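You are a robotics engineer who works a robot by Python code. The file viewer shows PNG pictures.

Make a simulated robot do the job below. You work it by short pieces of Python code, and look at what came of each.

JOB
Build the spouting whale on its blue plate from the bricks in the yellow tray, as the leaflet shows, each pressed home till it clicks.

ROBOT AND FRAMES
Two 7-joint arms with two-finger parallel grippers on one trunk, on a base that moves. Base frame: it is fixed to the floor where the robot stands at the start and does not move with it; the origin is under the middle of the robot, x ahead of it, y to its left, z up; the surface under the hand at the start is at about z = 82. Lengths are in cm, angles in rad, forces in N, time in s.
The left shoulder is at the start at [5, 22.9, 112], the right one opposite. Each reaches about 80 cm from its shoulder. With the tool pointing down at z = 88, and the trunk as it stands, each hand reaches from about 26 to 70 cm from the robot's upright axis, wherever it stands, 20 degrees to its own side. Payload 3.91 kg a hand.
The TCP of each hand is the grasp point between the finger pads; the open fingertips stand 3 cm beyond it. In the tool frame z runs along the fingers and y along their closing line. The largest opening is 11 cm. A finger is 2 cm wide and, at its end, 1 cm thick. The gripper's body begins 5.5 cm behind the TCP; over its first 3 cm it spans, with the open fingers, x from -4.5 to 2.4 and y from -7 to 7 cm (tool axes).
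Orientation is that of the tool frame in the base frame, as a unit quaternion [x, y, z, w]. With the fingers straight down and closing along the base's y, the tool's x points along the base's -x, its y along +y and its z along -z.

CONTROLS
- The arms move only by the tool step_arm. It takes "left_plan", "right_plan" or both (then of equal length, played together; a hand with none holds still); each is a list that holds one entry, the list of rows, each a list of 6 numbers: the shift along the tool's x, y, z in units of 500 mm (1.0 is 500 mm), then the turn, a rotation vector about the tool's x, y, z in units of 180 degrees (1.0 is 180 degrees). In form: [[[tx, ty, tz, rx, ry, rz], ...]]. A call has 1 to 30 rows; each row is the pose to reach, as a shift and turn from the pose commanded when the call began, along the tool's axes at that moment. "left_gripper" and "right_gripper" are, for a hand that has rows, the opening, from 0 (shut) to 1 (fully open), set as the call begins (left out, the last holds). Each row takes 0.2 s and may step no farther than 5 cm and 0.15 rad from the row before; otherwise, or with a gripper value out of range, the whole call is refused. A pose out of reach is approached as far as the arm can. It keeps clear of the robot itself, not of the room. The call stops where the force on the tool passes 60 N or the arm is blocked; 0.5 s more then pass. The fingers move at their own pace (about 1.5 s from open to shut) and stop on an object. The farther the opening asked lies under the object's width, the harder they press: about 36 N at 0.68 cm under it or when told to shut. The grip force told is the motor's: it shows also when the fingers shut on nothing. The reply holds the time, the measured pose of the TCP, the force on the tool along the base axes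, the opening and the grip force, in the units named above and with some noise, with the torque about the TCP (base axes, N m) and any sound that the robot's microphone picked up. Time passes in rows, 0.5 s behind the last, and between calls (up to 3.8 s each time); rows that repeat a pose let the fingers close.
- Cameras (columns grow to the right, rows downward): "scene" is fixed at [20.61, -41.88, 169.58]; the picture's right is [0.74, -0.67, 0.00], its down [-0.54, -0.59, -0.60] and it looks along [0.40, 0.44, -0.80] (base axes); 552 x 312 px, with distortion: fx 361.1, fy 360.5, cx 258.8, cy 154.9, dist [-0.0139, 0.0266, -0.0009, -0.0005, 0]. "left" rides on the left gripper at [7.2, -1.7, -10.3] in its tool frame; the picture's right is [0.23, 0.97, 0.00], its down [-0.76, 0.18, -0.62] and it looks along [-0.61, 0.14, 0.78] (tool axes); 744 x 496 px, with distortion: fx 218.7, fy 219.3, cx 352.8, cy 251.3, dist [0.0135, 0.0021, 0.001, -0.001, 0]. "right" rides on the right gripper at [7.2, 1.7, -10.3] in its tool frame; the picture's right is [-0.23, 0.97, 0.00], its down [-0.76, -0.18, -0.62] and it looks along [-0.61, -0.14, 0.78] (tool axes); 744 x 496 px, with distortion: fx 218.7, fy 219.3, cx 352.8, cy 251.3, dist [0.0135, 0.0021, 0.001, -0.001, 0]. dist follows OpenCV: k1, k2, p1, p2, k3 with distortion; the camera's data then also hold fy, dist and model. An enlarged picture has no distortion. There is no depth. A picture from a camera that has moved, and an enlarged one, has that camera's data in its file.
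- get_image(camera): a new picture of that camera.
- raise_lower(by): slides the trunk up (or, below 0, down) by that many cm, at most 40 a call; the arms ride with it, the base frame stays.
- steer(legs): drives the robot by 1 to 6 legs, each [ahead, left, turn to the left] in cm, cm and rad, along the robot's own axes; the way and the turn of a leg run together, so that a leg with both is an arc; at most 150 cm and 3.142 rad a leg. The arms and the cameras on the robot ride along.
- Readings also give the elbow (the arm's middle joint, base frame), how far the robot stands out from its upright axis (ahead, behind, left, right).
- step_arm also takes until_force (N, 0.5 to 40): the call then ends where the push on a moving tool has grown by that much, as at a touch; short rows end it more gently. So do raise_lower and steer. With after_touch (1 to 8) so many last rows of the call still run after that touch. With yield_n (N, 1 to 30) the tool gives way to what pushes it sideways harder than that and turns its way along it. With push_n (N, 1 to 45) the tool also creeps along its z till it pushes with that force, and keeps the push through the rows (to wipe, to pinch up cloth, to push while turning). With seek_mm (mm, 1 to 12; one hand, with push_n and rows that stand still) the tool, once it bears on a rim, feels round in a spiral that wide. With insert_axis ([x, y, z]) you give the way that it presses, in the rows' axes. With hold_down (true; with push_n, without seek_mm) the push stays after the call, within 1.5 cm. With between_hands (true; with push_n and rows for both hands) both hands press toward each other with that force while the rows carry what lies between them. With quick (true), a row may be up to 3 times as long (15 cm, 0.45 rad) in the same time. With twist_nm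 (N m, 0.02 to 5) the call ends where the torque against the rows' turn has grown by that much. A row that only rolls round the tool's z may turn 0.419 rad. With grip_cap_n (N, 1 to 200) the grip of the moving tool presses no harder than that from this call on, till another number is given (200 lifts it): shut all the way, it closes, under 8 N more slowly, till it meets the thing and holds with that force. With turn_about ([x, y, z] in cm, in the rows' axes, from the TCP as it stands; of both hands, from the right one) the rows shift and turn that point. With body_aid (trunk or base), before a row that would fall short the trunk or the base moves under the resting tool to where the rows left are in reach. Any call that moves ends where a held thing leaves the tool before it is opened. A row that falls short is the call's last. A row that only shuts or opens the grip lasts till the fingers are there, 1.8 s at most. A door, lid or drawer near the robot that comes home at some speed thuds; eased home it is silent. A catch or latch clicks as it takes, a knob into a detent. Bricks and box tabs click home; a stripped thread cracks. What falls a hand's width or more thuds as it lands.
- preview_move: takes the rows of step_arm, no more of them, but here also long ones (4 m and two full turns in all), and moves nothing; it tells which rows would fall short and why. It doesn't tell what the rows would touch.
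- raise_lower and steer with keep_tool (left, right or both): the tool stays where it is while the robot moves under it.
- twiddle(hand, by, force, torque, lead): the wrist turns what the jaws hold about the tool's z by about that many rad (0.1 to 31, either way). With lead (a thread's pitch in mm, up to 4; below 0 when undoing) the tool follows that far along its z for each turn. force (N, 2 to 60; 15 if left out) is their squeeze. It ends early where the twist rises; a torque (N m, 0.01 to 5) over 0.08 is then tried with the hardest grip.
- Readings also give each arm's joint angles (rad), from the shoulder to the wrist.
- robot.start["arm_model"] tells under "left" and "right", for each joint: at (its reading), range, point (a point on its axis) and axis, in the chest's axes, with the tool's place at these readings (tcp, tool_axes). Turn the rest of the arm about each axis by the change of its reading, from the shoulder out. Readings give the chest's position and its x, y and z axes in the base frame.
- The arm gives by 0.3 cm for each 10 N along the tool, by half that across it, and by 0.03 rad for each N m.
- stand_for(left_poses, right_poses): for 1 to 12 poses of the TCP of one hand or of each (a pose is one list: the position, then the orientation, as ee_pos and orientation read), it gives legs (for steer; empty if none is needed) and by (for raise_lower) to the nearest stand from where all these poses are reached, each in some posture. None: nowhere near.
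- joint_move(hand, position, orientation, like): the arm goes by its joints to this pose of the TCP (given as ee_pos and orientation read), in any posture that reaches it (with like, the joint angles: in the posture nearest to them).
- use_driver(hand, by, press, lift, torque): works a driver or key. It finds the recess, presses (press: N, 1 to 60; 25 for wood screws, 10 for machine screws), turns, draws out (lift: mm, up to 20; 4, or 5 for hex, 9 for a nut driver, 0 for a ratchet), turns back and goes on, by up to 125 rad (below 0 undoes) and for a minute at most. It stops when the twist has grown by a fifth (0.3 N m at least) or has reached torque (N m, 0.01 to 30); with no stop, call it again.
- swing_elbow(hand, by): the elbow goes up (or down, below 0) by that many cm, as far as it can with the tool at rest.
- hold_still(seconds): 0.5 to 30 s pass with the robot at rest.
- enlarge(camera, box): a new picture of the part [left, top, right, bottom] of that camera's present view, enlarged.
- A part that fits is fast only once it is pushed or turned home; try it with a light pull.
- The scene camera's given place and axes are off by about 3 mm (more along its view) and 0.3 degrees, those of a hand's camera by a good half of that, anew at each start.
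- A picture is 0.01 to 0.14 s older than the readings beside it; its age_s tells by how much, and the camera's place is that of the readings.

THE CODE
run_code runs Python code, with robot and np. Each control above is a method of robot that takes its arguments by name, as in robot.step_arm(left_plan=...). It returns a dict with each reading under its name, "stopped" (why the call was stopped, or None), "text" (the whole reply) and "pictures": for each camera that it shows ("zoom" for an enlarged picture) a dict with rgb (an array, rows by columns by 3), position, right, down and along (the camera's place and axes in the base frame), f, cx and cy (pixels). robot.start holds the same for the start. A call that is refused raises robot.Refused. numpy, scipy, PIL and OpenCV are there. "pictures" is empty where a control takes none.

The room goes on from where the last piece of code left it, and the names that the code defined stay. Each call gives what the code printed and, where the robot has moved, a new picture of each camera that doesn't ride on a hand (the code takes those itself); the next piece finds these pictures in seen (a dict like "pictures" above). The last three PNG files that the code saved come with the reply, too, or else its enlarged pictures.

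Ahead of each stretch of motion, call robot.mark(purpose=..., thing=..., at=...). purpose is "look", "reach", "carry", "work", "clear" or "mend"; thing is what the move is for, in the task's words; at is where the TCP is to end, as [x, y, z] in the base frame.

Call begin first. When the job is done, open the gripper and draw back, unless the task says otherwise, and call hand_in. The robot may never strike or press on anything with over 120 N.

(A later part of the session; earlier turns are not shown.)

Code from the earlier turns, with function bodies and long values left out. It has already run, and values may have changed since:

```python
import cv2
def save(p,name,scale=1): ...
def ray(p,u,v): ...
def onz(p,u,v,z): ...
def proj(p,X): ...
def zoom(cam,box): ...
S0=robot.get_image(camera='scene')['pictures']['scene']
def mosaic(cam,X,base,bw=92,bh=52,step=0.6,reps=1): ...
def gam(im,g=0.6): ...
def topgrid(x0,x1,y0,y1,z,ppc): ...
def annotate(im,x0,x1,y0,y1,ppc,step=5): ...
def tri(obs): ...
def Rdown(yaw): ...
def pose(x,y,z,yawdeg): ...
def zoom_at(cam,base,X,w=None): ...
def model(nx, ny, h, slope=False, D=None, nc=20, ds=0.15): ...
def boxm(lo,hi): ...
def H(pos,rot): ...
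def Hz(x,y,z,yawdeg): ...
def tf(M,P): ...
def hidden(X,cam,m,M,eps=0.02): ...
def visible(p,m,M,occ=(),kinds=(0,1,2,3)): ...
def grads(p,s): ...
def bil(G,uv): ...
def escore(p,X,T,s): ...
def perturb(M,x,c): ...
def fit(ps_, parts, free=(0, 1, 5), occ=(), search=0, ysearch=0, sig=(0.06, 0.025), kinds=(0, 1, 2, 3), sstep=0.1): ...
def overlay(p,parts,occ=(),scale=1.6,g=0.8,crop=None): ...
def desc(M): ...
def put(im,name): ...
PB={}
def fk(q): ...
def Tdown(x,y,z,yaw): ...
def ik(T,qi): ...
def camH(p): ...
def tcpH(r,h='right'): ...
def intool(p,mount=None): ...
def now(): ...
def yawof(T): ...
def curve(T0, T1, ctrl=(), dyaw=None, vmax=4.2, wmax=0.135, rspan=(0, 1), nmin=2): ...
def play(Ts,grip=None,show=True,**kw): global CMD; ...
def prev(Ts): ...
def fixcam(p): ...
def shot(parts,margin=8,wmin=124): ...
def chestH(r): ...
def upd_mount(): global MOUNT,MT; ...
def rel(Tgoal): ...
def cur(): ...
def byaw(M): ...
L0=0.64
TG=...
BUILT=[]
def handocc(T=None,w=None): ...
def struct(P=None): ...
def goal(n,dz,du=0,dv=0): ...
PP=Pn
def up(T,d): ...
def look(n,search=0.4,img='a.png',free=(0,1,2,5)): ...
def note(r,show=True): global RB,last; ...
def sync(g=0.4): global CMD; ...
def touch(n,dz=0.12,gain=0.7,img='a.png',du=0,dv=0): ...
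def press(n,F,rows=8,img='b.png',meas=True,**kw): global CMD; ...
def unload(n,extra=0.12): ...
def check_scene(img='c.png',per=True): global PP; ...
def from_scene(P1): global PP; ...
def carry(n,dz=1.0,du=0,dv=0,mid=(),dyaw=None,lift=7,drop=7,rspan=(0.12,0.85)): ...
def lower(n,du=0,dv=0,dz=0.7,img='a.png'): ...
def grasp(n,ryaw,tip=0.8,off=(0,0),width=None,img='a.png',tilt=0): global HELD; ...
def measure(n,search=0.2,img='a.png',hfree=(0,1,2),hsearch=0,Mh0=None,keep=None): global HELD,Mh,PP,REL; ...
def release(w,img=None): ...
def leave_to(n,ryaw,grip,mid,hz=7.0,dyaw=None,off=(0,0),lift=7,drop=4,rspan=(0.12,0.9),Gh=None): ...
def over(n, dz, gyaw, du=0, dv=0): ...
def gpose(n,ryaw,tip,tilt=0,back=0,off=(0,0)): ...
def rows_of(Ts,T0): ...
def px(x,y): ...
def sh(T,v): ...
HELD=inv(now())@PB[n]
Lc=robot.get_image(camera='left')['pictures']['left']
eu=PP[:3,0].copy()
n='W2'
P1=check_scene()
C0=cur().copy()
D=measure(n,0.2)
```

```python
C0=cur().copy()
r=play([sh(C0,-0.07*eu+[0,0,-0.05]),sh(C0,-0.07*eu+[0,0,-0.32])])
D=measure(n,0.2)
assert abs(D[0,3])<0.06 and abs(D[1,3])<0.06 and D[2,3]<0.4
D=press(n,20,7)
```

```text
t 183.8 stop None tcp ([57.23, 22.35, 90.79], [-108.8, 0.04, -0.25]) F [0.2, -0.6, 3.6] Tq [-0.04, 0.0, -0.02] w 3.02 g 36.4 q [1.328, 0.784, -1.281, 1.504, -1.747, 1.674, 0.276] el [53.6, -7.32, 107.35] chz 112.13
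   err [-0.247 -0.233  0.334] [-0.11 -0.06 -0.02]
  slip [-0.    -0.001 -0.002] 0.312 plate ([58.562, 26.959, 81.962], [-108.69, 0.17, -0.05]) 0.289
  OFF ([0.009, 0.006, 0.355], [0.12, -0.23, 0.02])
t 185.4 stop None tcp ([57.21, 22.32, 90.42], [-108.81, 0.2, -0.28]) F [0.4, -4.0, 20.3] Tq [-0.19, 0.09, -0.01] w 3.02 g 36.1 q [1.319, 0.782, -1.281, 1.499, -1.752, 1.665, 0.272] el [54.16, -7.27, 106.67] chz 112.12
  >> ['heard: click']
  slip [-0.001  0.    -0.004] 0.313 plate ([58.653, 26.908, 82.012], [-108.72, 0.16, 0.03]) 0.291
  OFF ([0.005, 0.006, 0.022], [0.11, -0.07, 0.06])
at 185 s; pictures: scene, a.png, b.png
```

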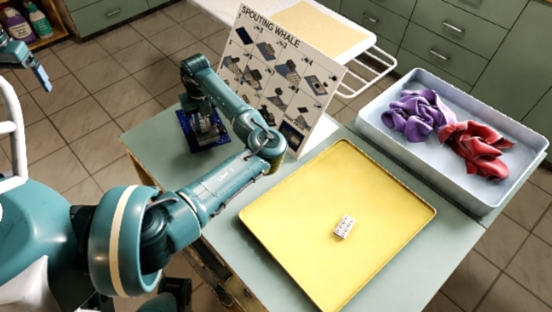

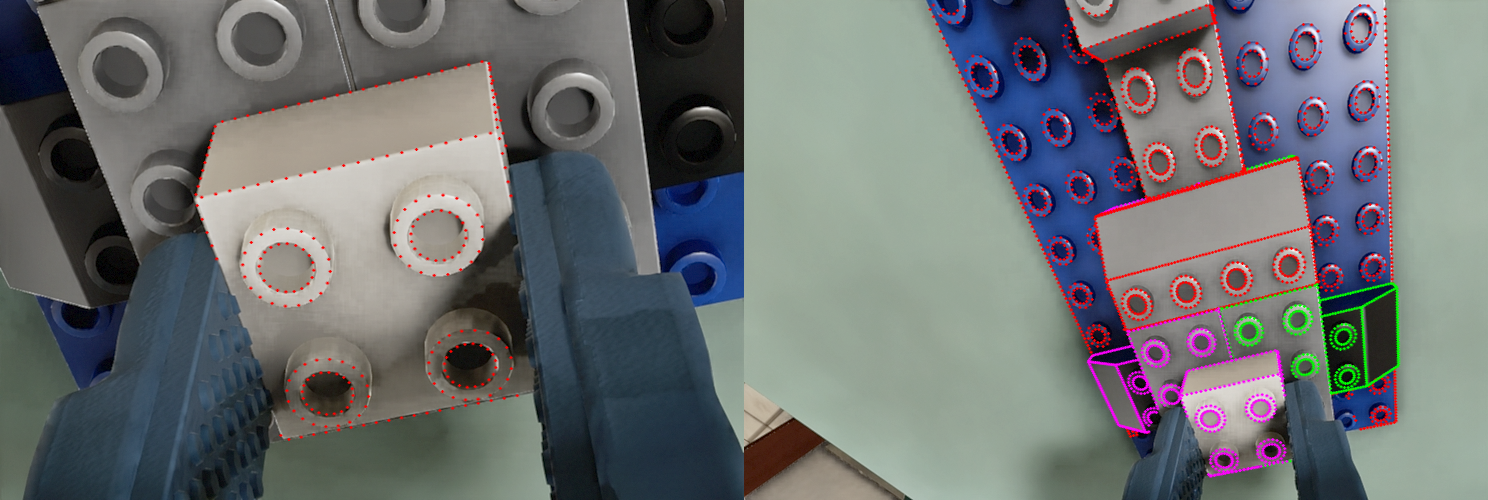

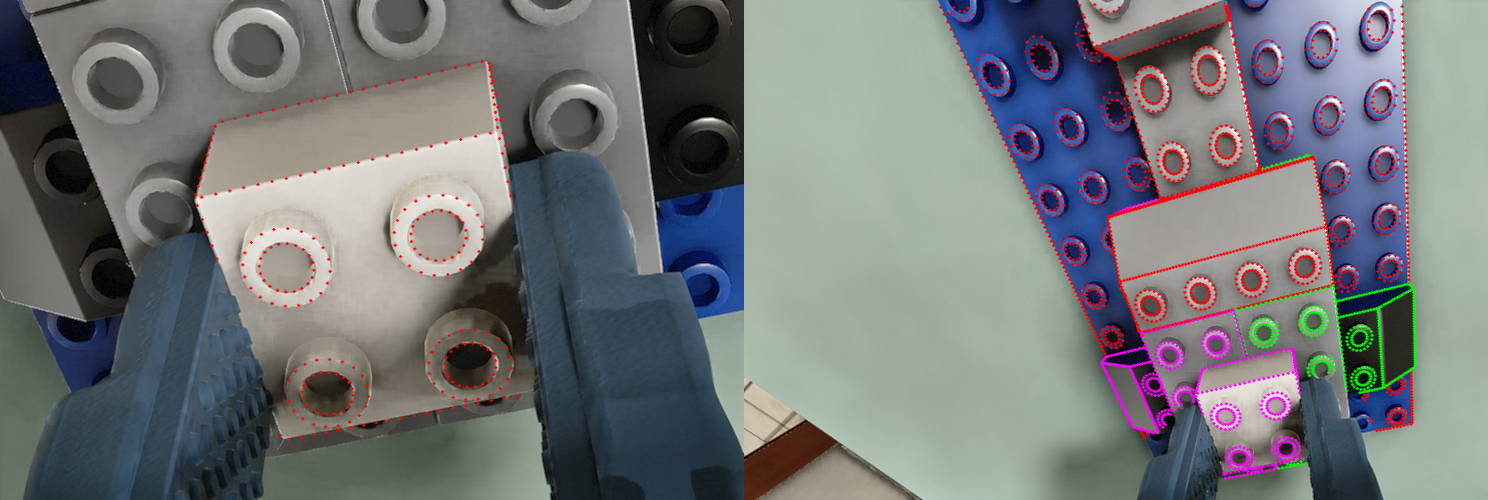

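```python
r=unload(n,0.0); assert r['right_contact_force'][2]<4
release(4.6)
BUILT.append('W2')
n='WP'; PB[n][:2,3]+=[0.2,-0.15]
leave_to(n,-90,7.9,[[58,-1,96]],lift=5.5,hz=5.8,drop=5)
look(n); P1=check_scene()
```

```text
t 186.2 stop None tcp ([57.23, 22.32, 90.46], [-108.71, -0.12, -0.23]) F [0.3, 1.4, -2.1] Tq [0.05, -0.03, 0.03] w 3.02 g 36.1 q [1.323, 0.784, -1.281, 1.504, -1.749, 1.67, 0.276] el [53.43, -7.39, 106.69] chz 112.01
   err [-0.124 -0.267  0.066] [-0.15 -0.08  0.06]
t 186.7 stop None tcp ([57.11, 22.43, 90.61], [-108.71, -0.12, -0.23]) F [0.4, -0.9, -0.6] Tq [-0.07, 0.03, 0.05] w 4.62 g 0.0 q [1.325, 0.784, -1.281, 1.504, -1.747, 1.672, 0.276] el [53.43, -7.39, 106.69] chz 112.04
   err [-0.204 -0.294  0.197] [-0.16 -0.06  0.01]
t 190.7 stop None tcp ([65.41, -26.29, 87.87], [-78.39, 0.16, 0.02]) F [-0.6, -0.1, 0.4] Tq [0.01, 0.02, 0.0] w 7.95 g 0.1 q [1.213, 1.962, -1.545, 1.602, -1.438, 1.258, -1.319] el [38.83, -37.15, 115.62] chz 112.24
   err [ 0.113 -0.153 -0.152] [ 0.17 -0.03  0.03]
   WP ([65.315, -26.572, 82.4], [12.08, 0.0, 0.0]) 0.31 in tool ([0.039, -0.081, -5.548], [90.45, 0.06, -0.16])
  scene plate ([58.689, 27.321, 81.98], [-109.08, 0.0, 0.0]) 0.308
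at 191 s; pictures: scene, a.png, c.png
```

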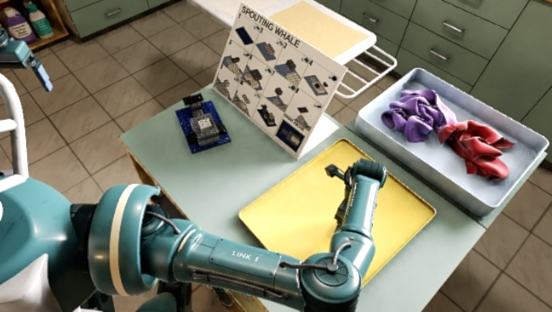

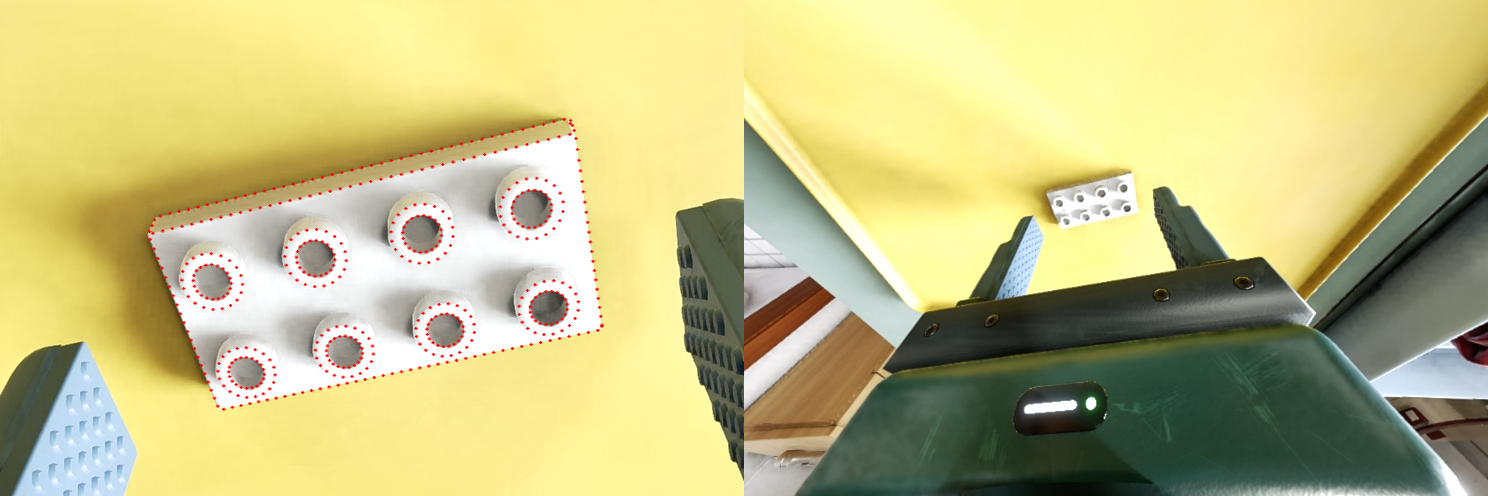

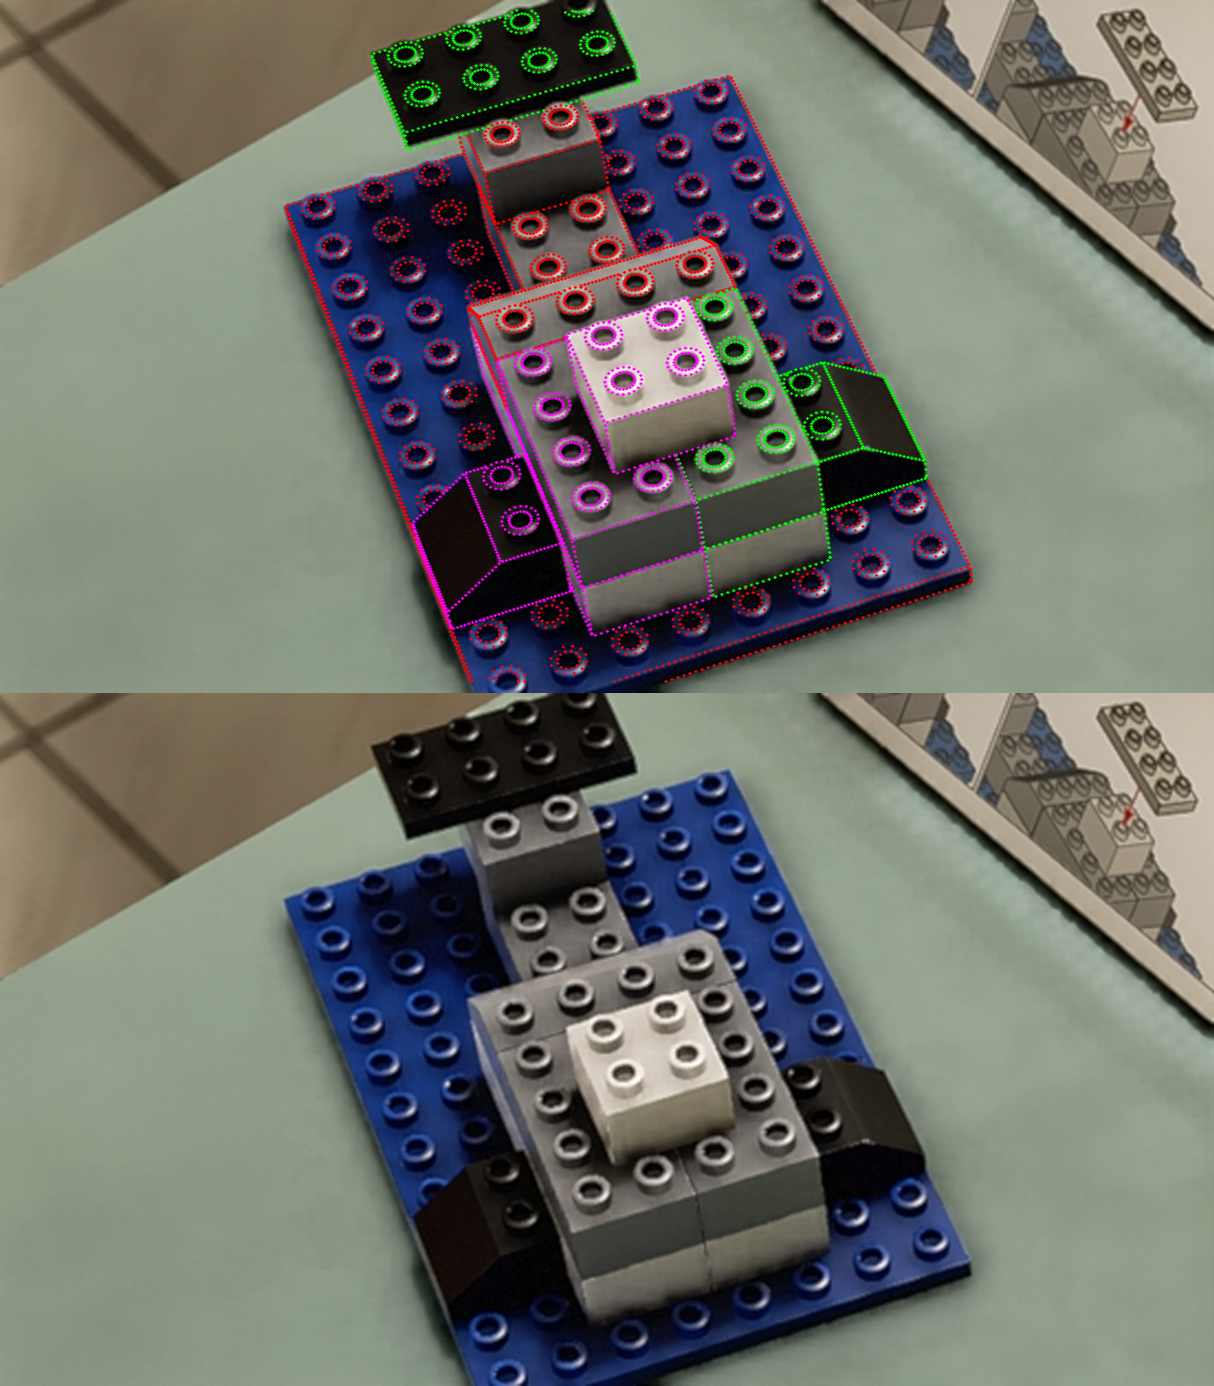

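```python
SOFF=np.array([-0.25,0.4]); from_scene(P1)
grasp(n,-90,tip=0.17,width=6.4)
assert HELD[2,3]<3.42
carry(n,dz=1.3,mid=[[58,0,96]],drop=4,lift=7)
D=measure(n,0.4,'b.png')
```

```text
down F [0.3, 0.7, 0.2] None [-0.08  0.05 -0.18]
  grip 6.28 35.3 [-0.3, -0.5, 0.1]
   WP ([65.253, -26.462, 82.395], [11.79, 0.0, 0.0]) 0.3 in tool ([-0.042, 0.022, -3.198], [90.08, -0.35, 0.25])
  goal yaw -18.9 from -78.1
t 196.8 stop None tcp ([57.42, 22.61, 92.84], [-19.0, -0.28, -0.3]) F [-0.2, -0.6, -0.3] Tq [0.02, -0.02, -0.02] w 6.28 g 35.8 q [1.367, 0.77, -1.269, 1.489, -1.735, 1.723, -1.293] el [53.92, -7.2, 108.02] chz 111.97
   err [0.061 0.179 0.016] [ 0.05 -0.14 -0.09]
  slip [ 0.014 -0.001 -0.008] 0.319 plate ([58.771, 26.99, 82.011], [-108.62, -0.04, -0.28]) 0.303
  OFF ([-0.177, 0.132, 1.282], [-0.3, 0.14, 0.4])
at 197 s; pictures: scene, a.png, b.png
```

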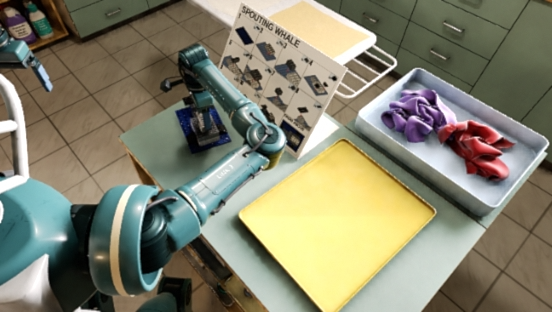

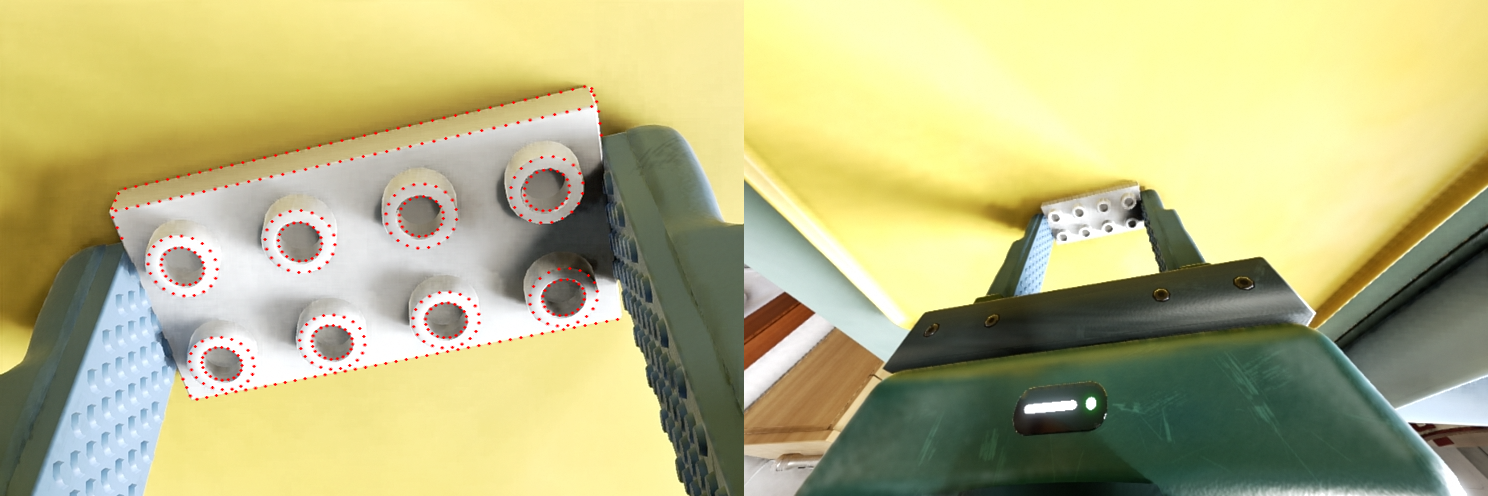

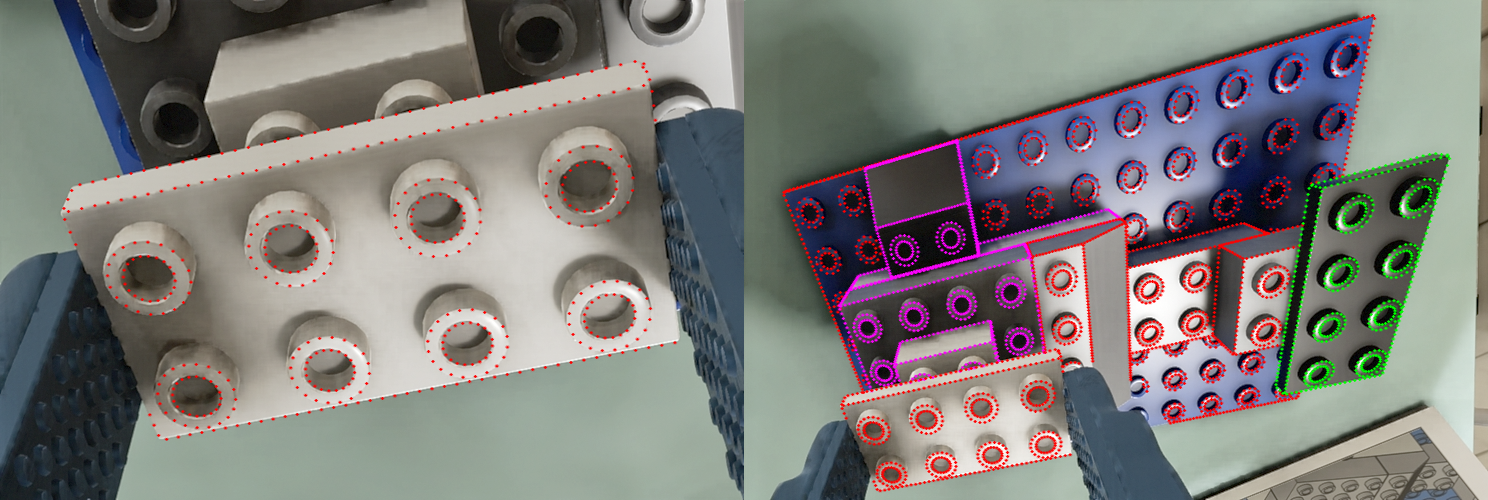

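```python
D=measure(n,0,None,keep=False)
sync()
r=play([rel(goal(n,0.9,-0.03,0.02)),rel(goal(n,0.6,-0.03,0.02))],until_force=6); D=measure(n,0.2,None)
D=touch(n,dz=0.15,gain=0.7)
assert abs(D[0,3])<0.07 and abs(D[1,3])<0.07 and D[2,3]<0.4
D=press(n,19,7)
```

```text
slip [ 0.014 -0.    -0.008] 0.326 plate ([58.772, 26.993, 82.01], [-108.61, -0.02, -0.28]) 0.306
  OFF ([-0.163, 0.132, 1.278], [-0.31, 0.12, 0.39])
t 197.6 stop None tcp ([57.3, 22.52, 92.32], [-18.42, -0.28, -0.3]) F [0.5, 0.7, -0.4] Tq [-0.01, -0.01, -0.01] w 6.28 g 35.5 q [1.356, 0.773, -1.272, 1.496, -1.738, 1.71, -1.299] el [53.65, -7.19, 107.52] chz 111.97
   err [ 0.182 -0.082  0.026] [-0.03 -0.53  0.14]
  slip [-0.004 -0.005  0.015] 0.327 plate ([58.978, 26.9, 81.977], [-108.64, -0.01, -0.23]) 0.305
  OFF ([-0.039, 0.026, 0.659], [0.22, 0.07, 0.39])
t 198.5 stop None tcp ([57.46, 22.48, 91.9], [-18.89, 0.38, -0.53]) F [-0.5, -1.4, 3.2] Tq [0.0, -0.02, 0.07] w 6.28 g 36.0 q [1.347, 0.77, -1.272, 1.484, -1.735, 1.703, -1.3] el [53.93, -6.88, 107.25] chz 111.98
   err [0.089 0.036 0.147] [-0.13 -0.21 -0.08]
  slip [-0.004 -0.004  0.014] 0.336 plate ([58.854, 27.017, 81.963], [-108.73, -0.08, -0.28]) 0.305
  OFF ([-0.003, 0.024, 0.28], [-0.12, -0.12, -0.22])
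t 200.1 stop None tcp ([57.33, 22.53, 91.57], [-18.89, 0.3, -0.28]) F [0.8, -3.1, 18.4] Tq [-0.16, 0.06, 0.03] w 6.28 g 35.4 q [1.34, 0.77, -1.272, 1.482, -1.74, 1.695, -1.302] el [53.66, -6.58, 107.04] chz 112.0
  >> ['heard: click']
  slip [-0.004 -0.007  0.021] 0.333 plate ([58.864, 27.011, 81.901], [-108.67, 0.03, -0.47]) 0.301
  OFF ([-0.008, 0.013, -0.03], [-0.15, -0.02, -0.06])
at 200 s; pictures: scene, a.png, b.png
```

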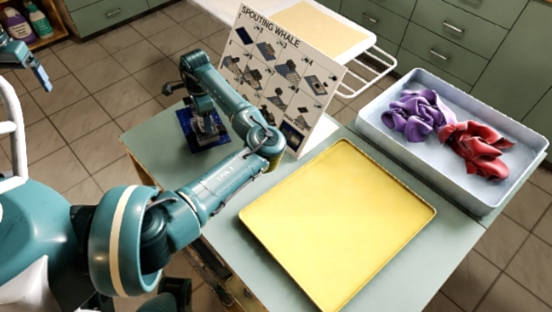

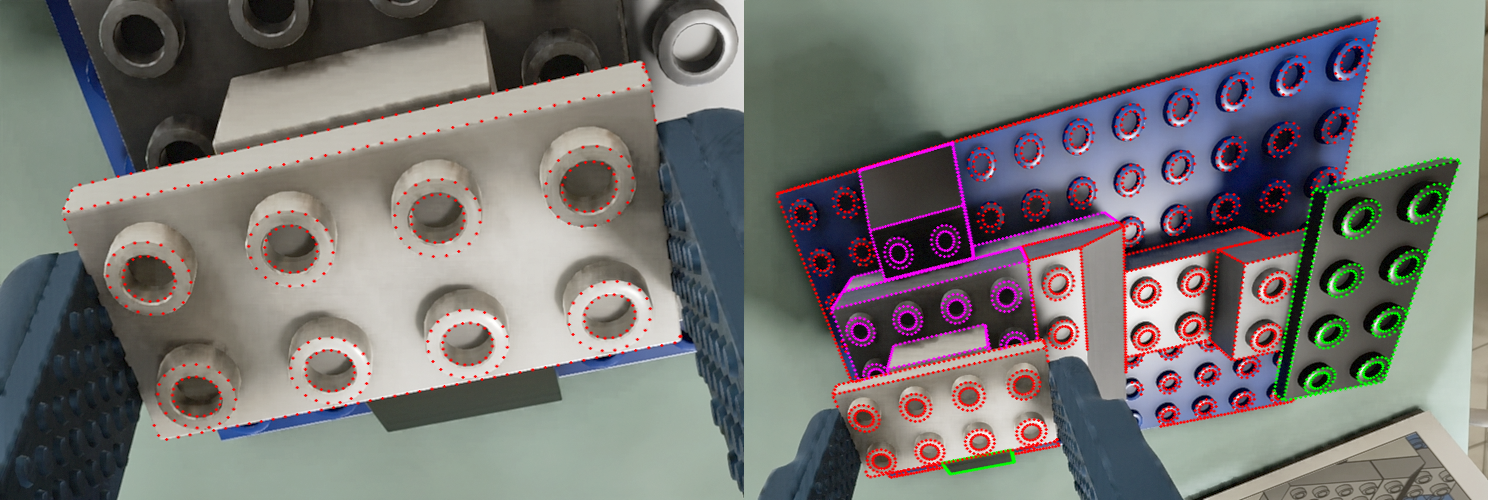

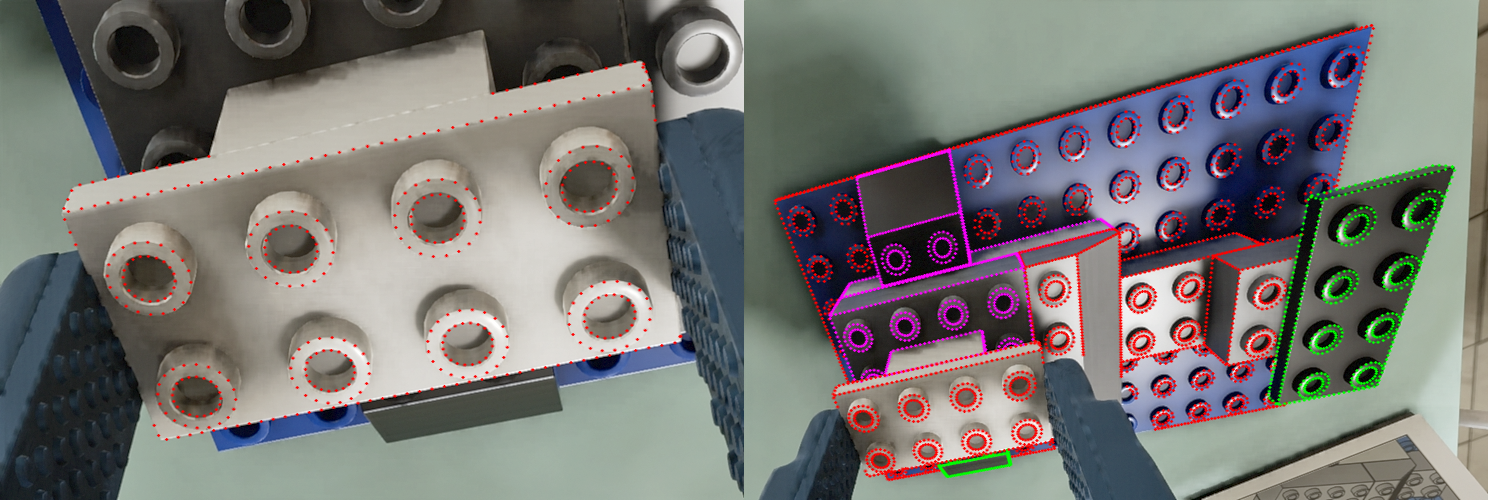

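```python
r=unload(n,-0.08); assert r['right_contact_force'][2]<4
release(8.0)
BUILT.append('WP')
sync(0.2); p0=cur()[:3,3]; Ge=Tdown(54,-4,101,-18.8)
Ts=curve(cur(),Ge,[p0+[0,0,3],p0+[0,0,8]]); prev(Ts)
robot.mark(purpose='clear',thing='finished whale',at=[54,-4,101])
play(Ts,grip=1)
P0=Hz(58.65,27.35,81.98,-109); z=zoom_at('scene',S0,tf(P0,[0,0,2.5]),115)
C,s=fit([z],struct(P0),search=0.4); P1=C@P0; print(desc(P1))
parts=struct(P1)
for i,k in enumerate(BUILT,1):
    try:
        C,s=fit([z],[parts[i]],occ=parts[:i]+parts[i+1:],free=(2,),sig=(0.05,0.03)); print(k,'height error',round((C@parts[i][1])[2,3]-parts[i][1][2,3],3))
    except Exception as e: print(k,e)
put(np.vstack([overlay(z,parts,scale=2.3),cv2.resize(gam(z['rgb'],0.8),None,fx=2.3,fy=2.3,interpolation=cv2.INTER_CUBIC)]),'a.png')
put(cv2.resize(gam(zoom_at('left',Lc,tf(PP,[0,0,3]),260)['rgb'],0.7),None,fx=1.5,fy=1.5),'b.png')
put(cv2.resize(gam(shot(struct())['rgb'],0.7),None,fx=1.5,fy=1.5),'c.png')
```

```text
t 200.7 stop None tcp ([57.35, 22.76, 91.51], [-18.89, 0.4, -0.41]) F [-0.9, -1.2, 2.0] Tq [0.08, -0.03, 0.0] w 6.28 g 36.0 q [1.344, 0.77, -1.272, 1.484, -1.738, 1.696, -1.299] el [53.66, -6.58, 107.04] chz 112.02
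   err [0.1   0.064 0.182] [-0.05 -0.27 -0.21]
t 201.3 stop None tcp ([57.35, 22.75, 91.51], [-19.11, 0.39, -0.42]) F [0.6, 0.1, 0.9] Tq [0.0, 0.05, -0.03] w 7.98 g 0.0 q [1.342, 0.77, -1.272, 1.484, -1.738, 1.696, -1.299] el [53.81, -6.77, 107.55] chz 112.05
   err [0.114 0.054 0.178] [-0.05 -0.24 -0.23]
11 every row is in reach
t 203.9 stop None tcp ([53.87, -3.9, 100.78], [-18.76, 0.13, 0.09]) F [-0.2, -0.9, 0.1] Tq [-0.01, -0.02, 0.03] w 10.99 g 0.1 q [1.346, 1.67, -1.079, 2.166, -1.398, 1.775, -1.461] el [45.39, -32.12, 113.18] chz 112.05
   err [-0.152 -0.049 -0.201] [ 0.13  0.01 -0.06]
([58.735, 27.461, 81.98], [-109.22, 0.0, 0.0])
W6B height error 0.002
W6A height error -0.027
G3 height error 0.035
KA height error -0.078
KB height error -0.038
GS height error 0.016
G4A height error -0.039
G4B height error -0.003
G2 height error 0.043
KP height error 0.051
W2 height error 0.058
WP height error 0.031
at 204 s; pictures: scene, a.png, b.png, c.png
```

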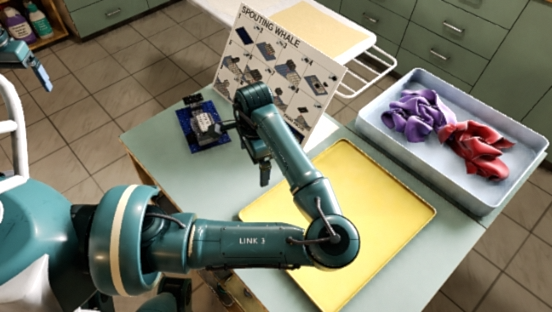

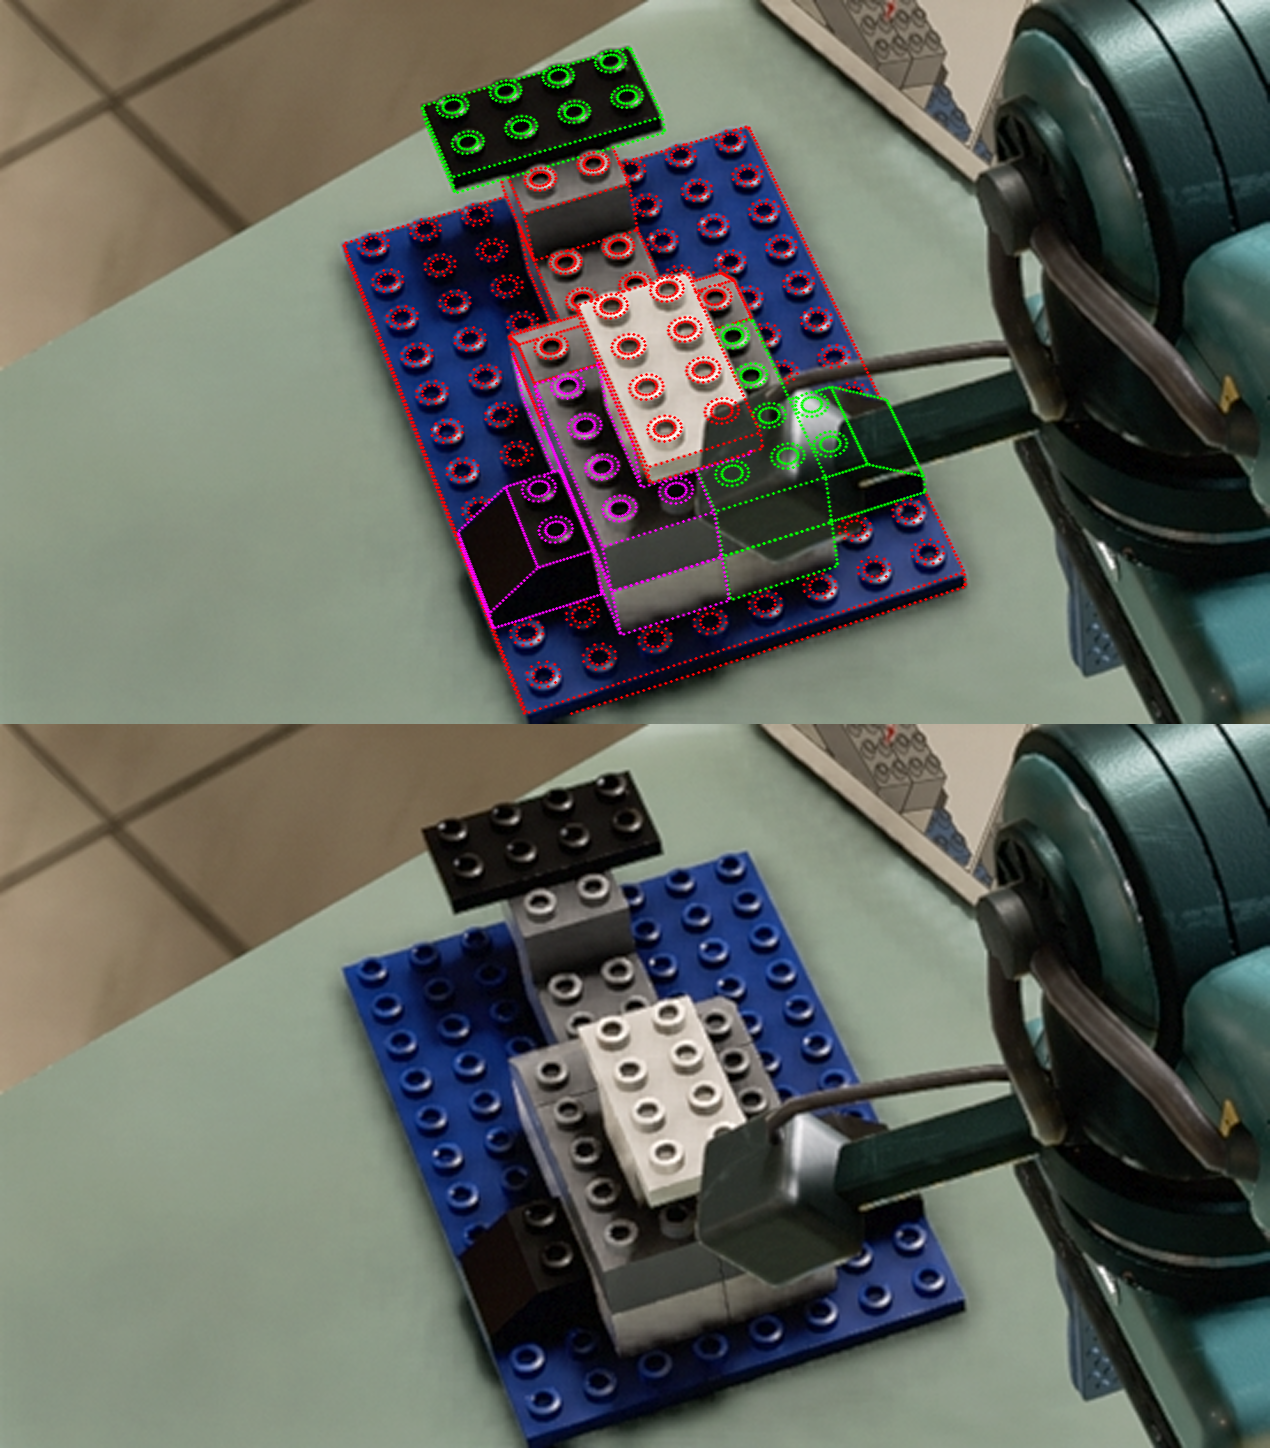

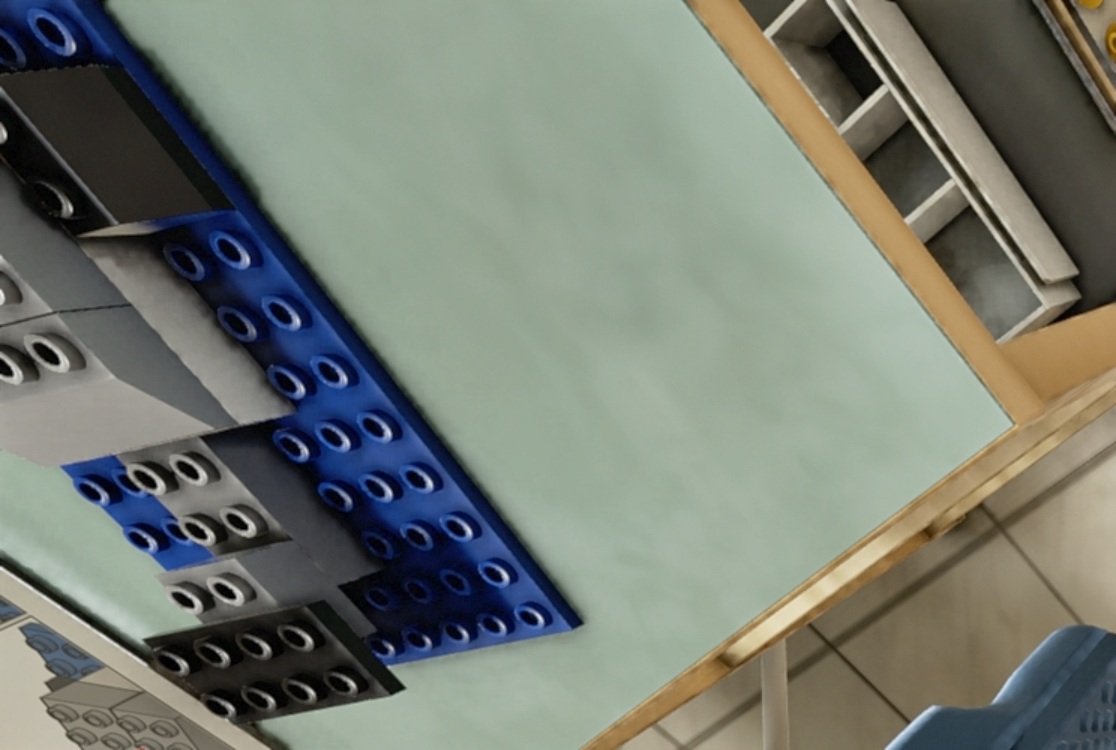

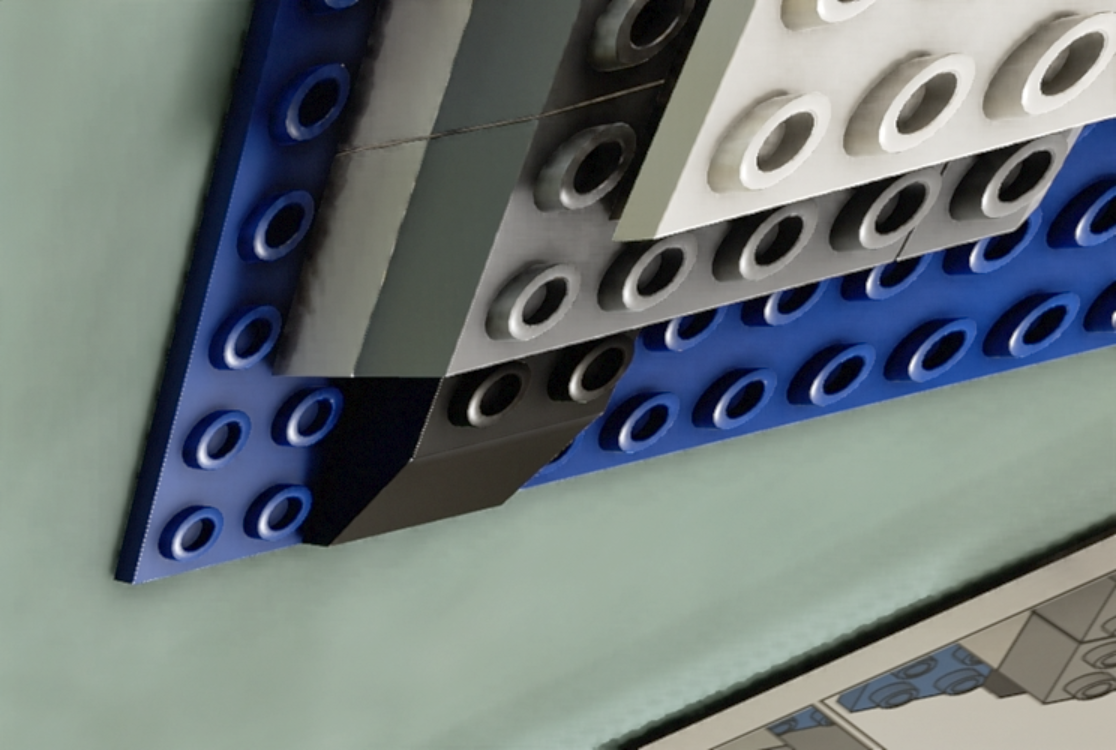

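Request:
hand_in()

```text
Handed in.
```

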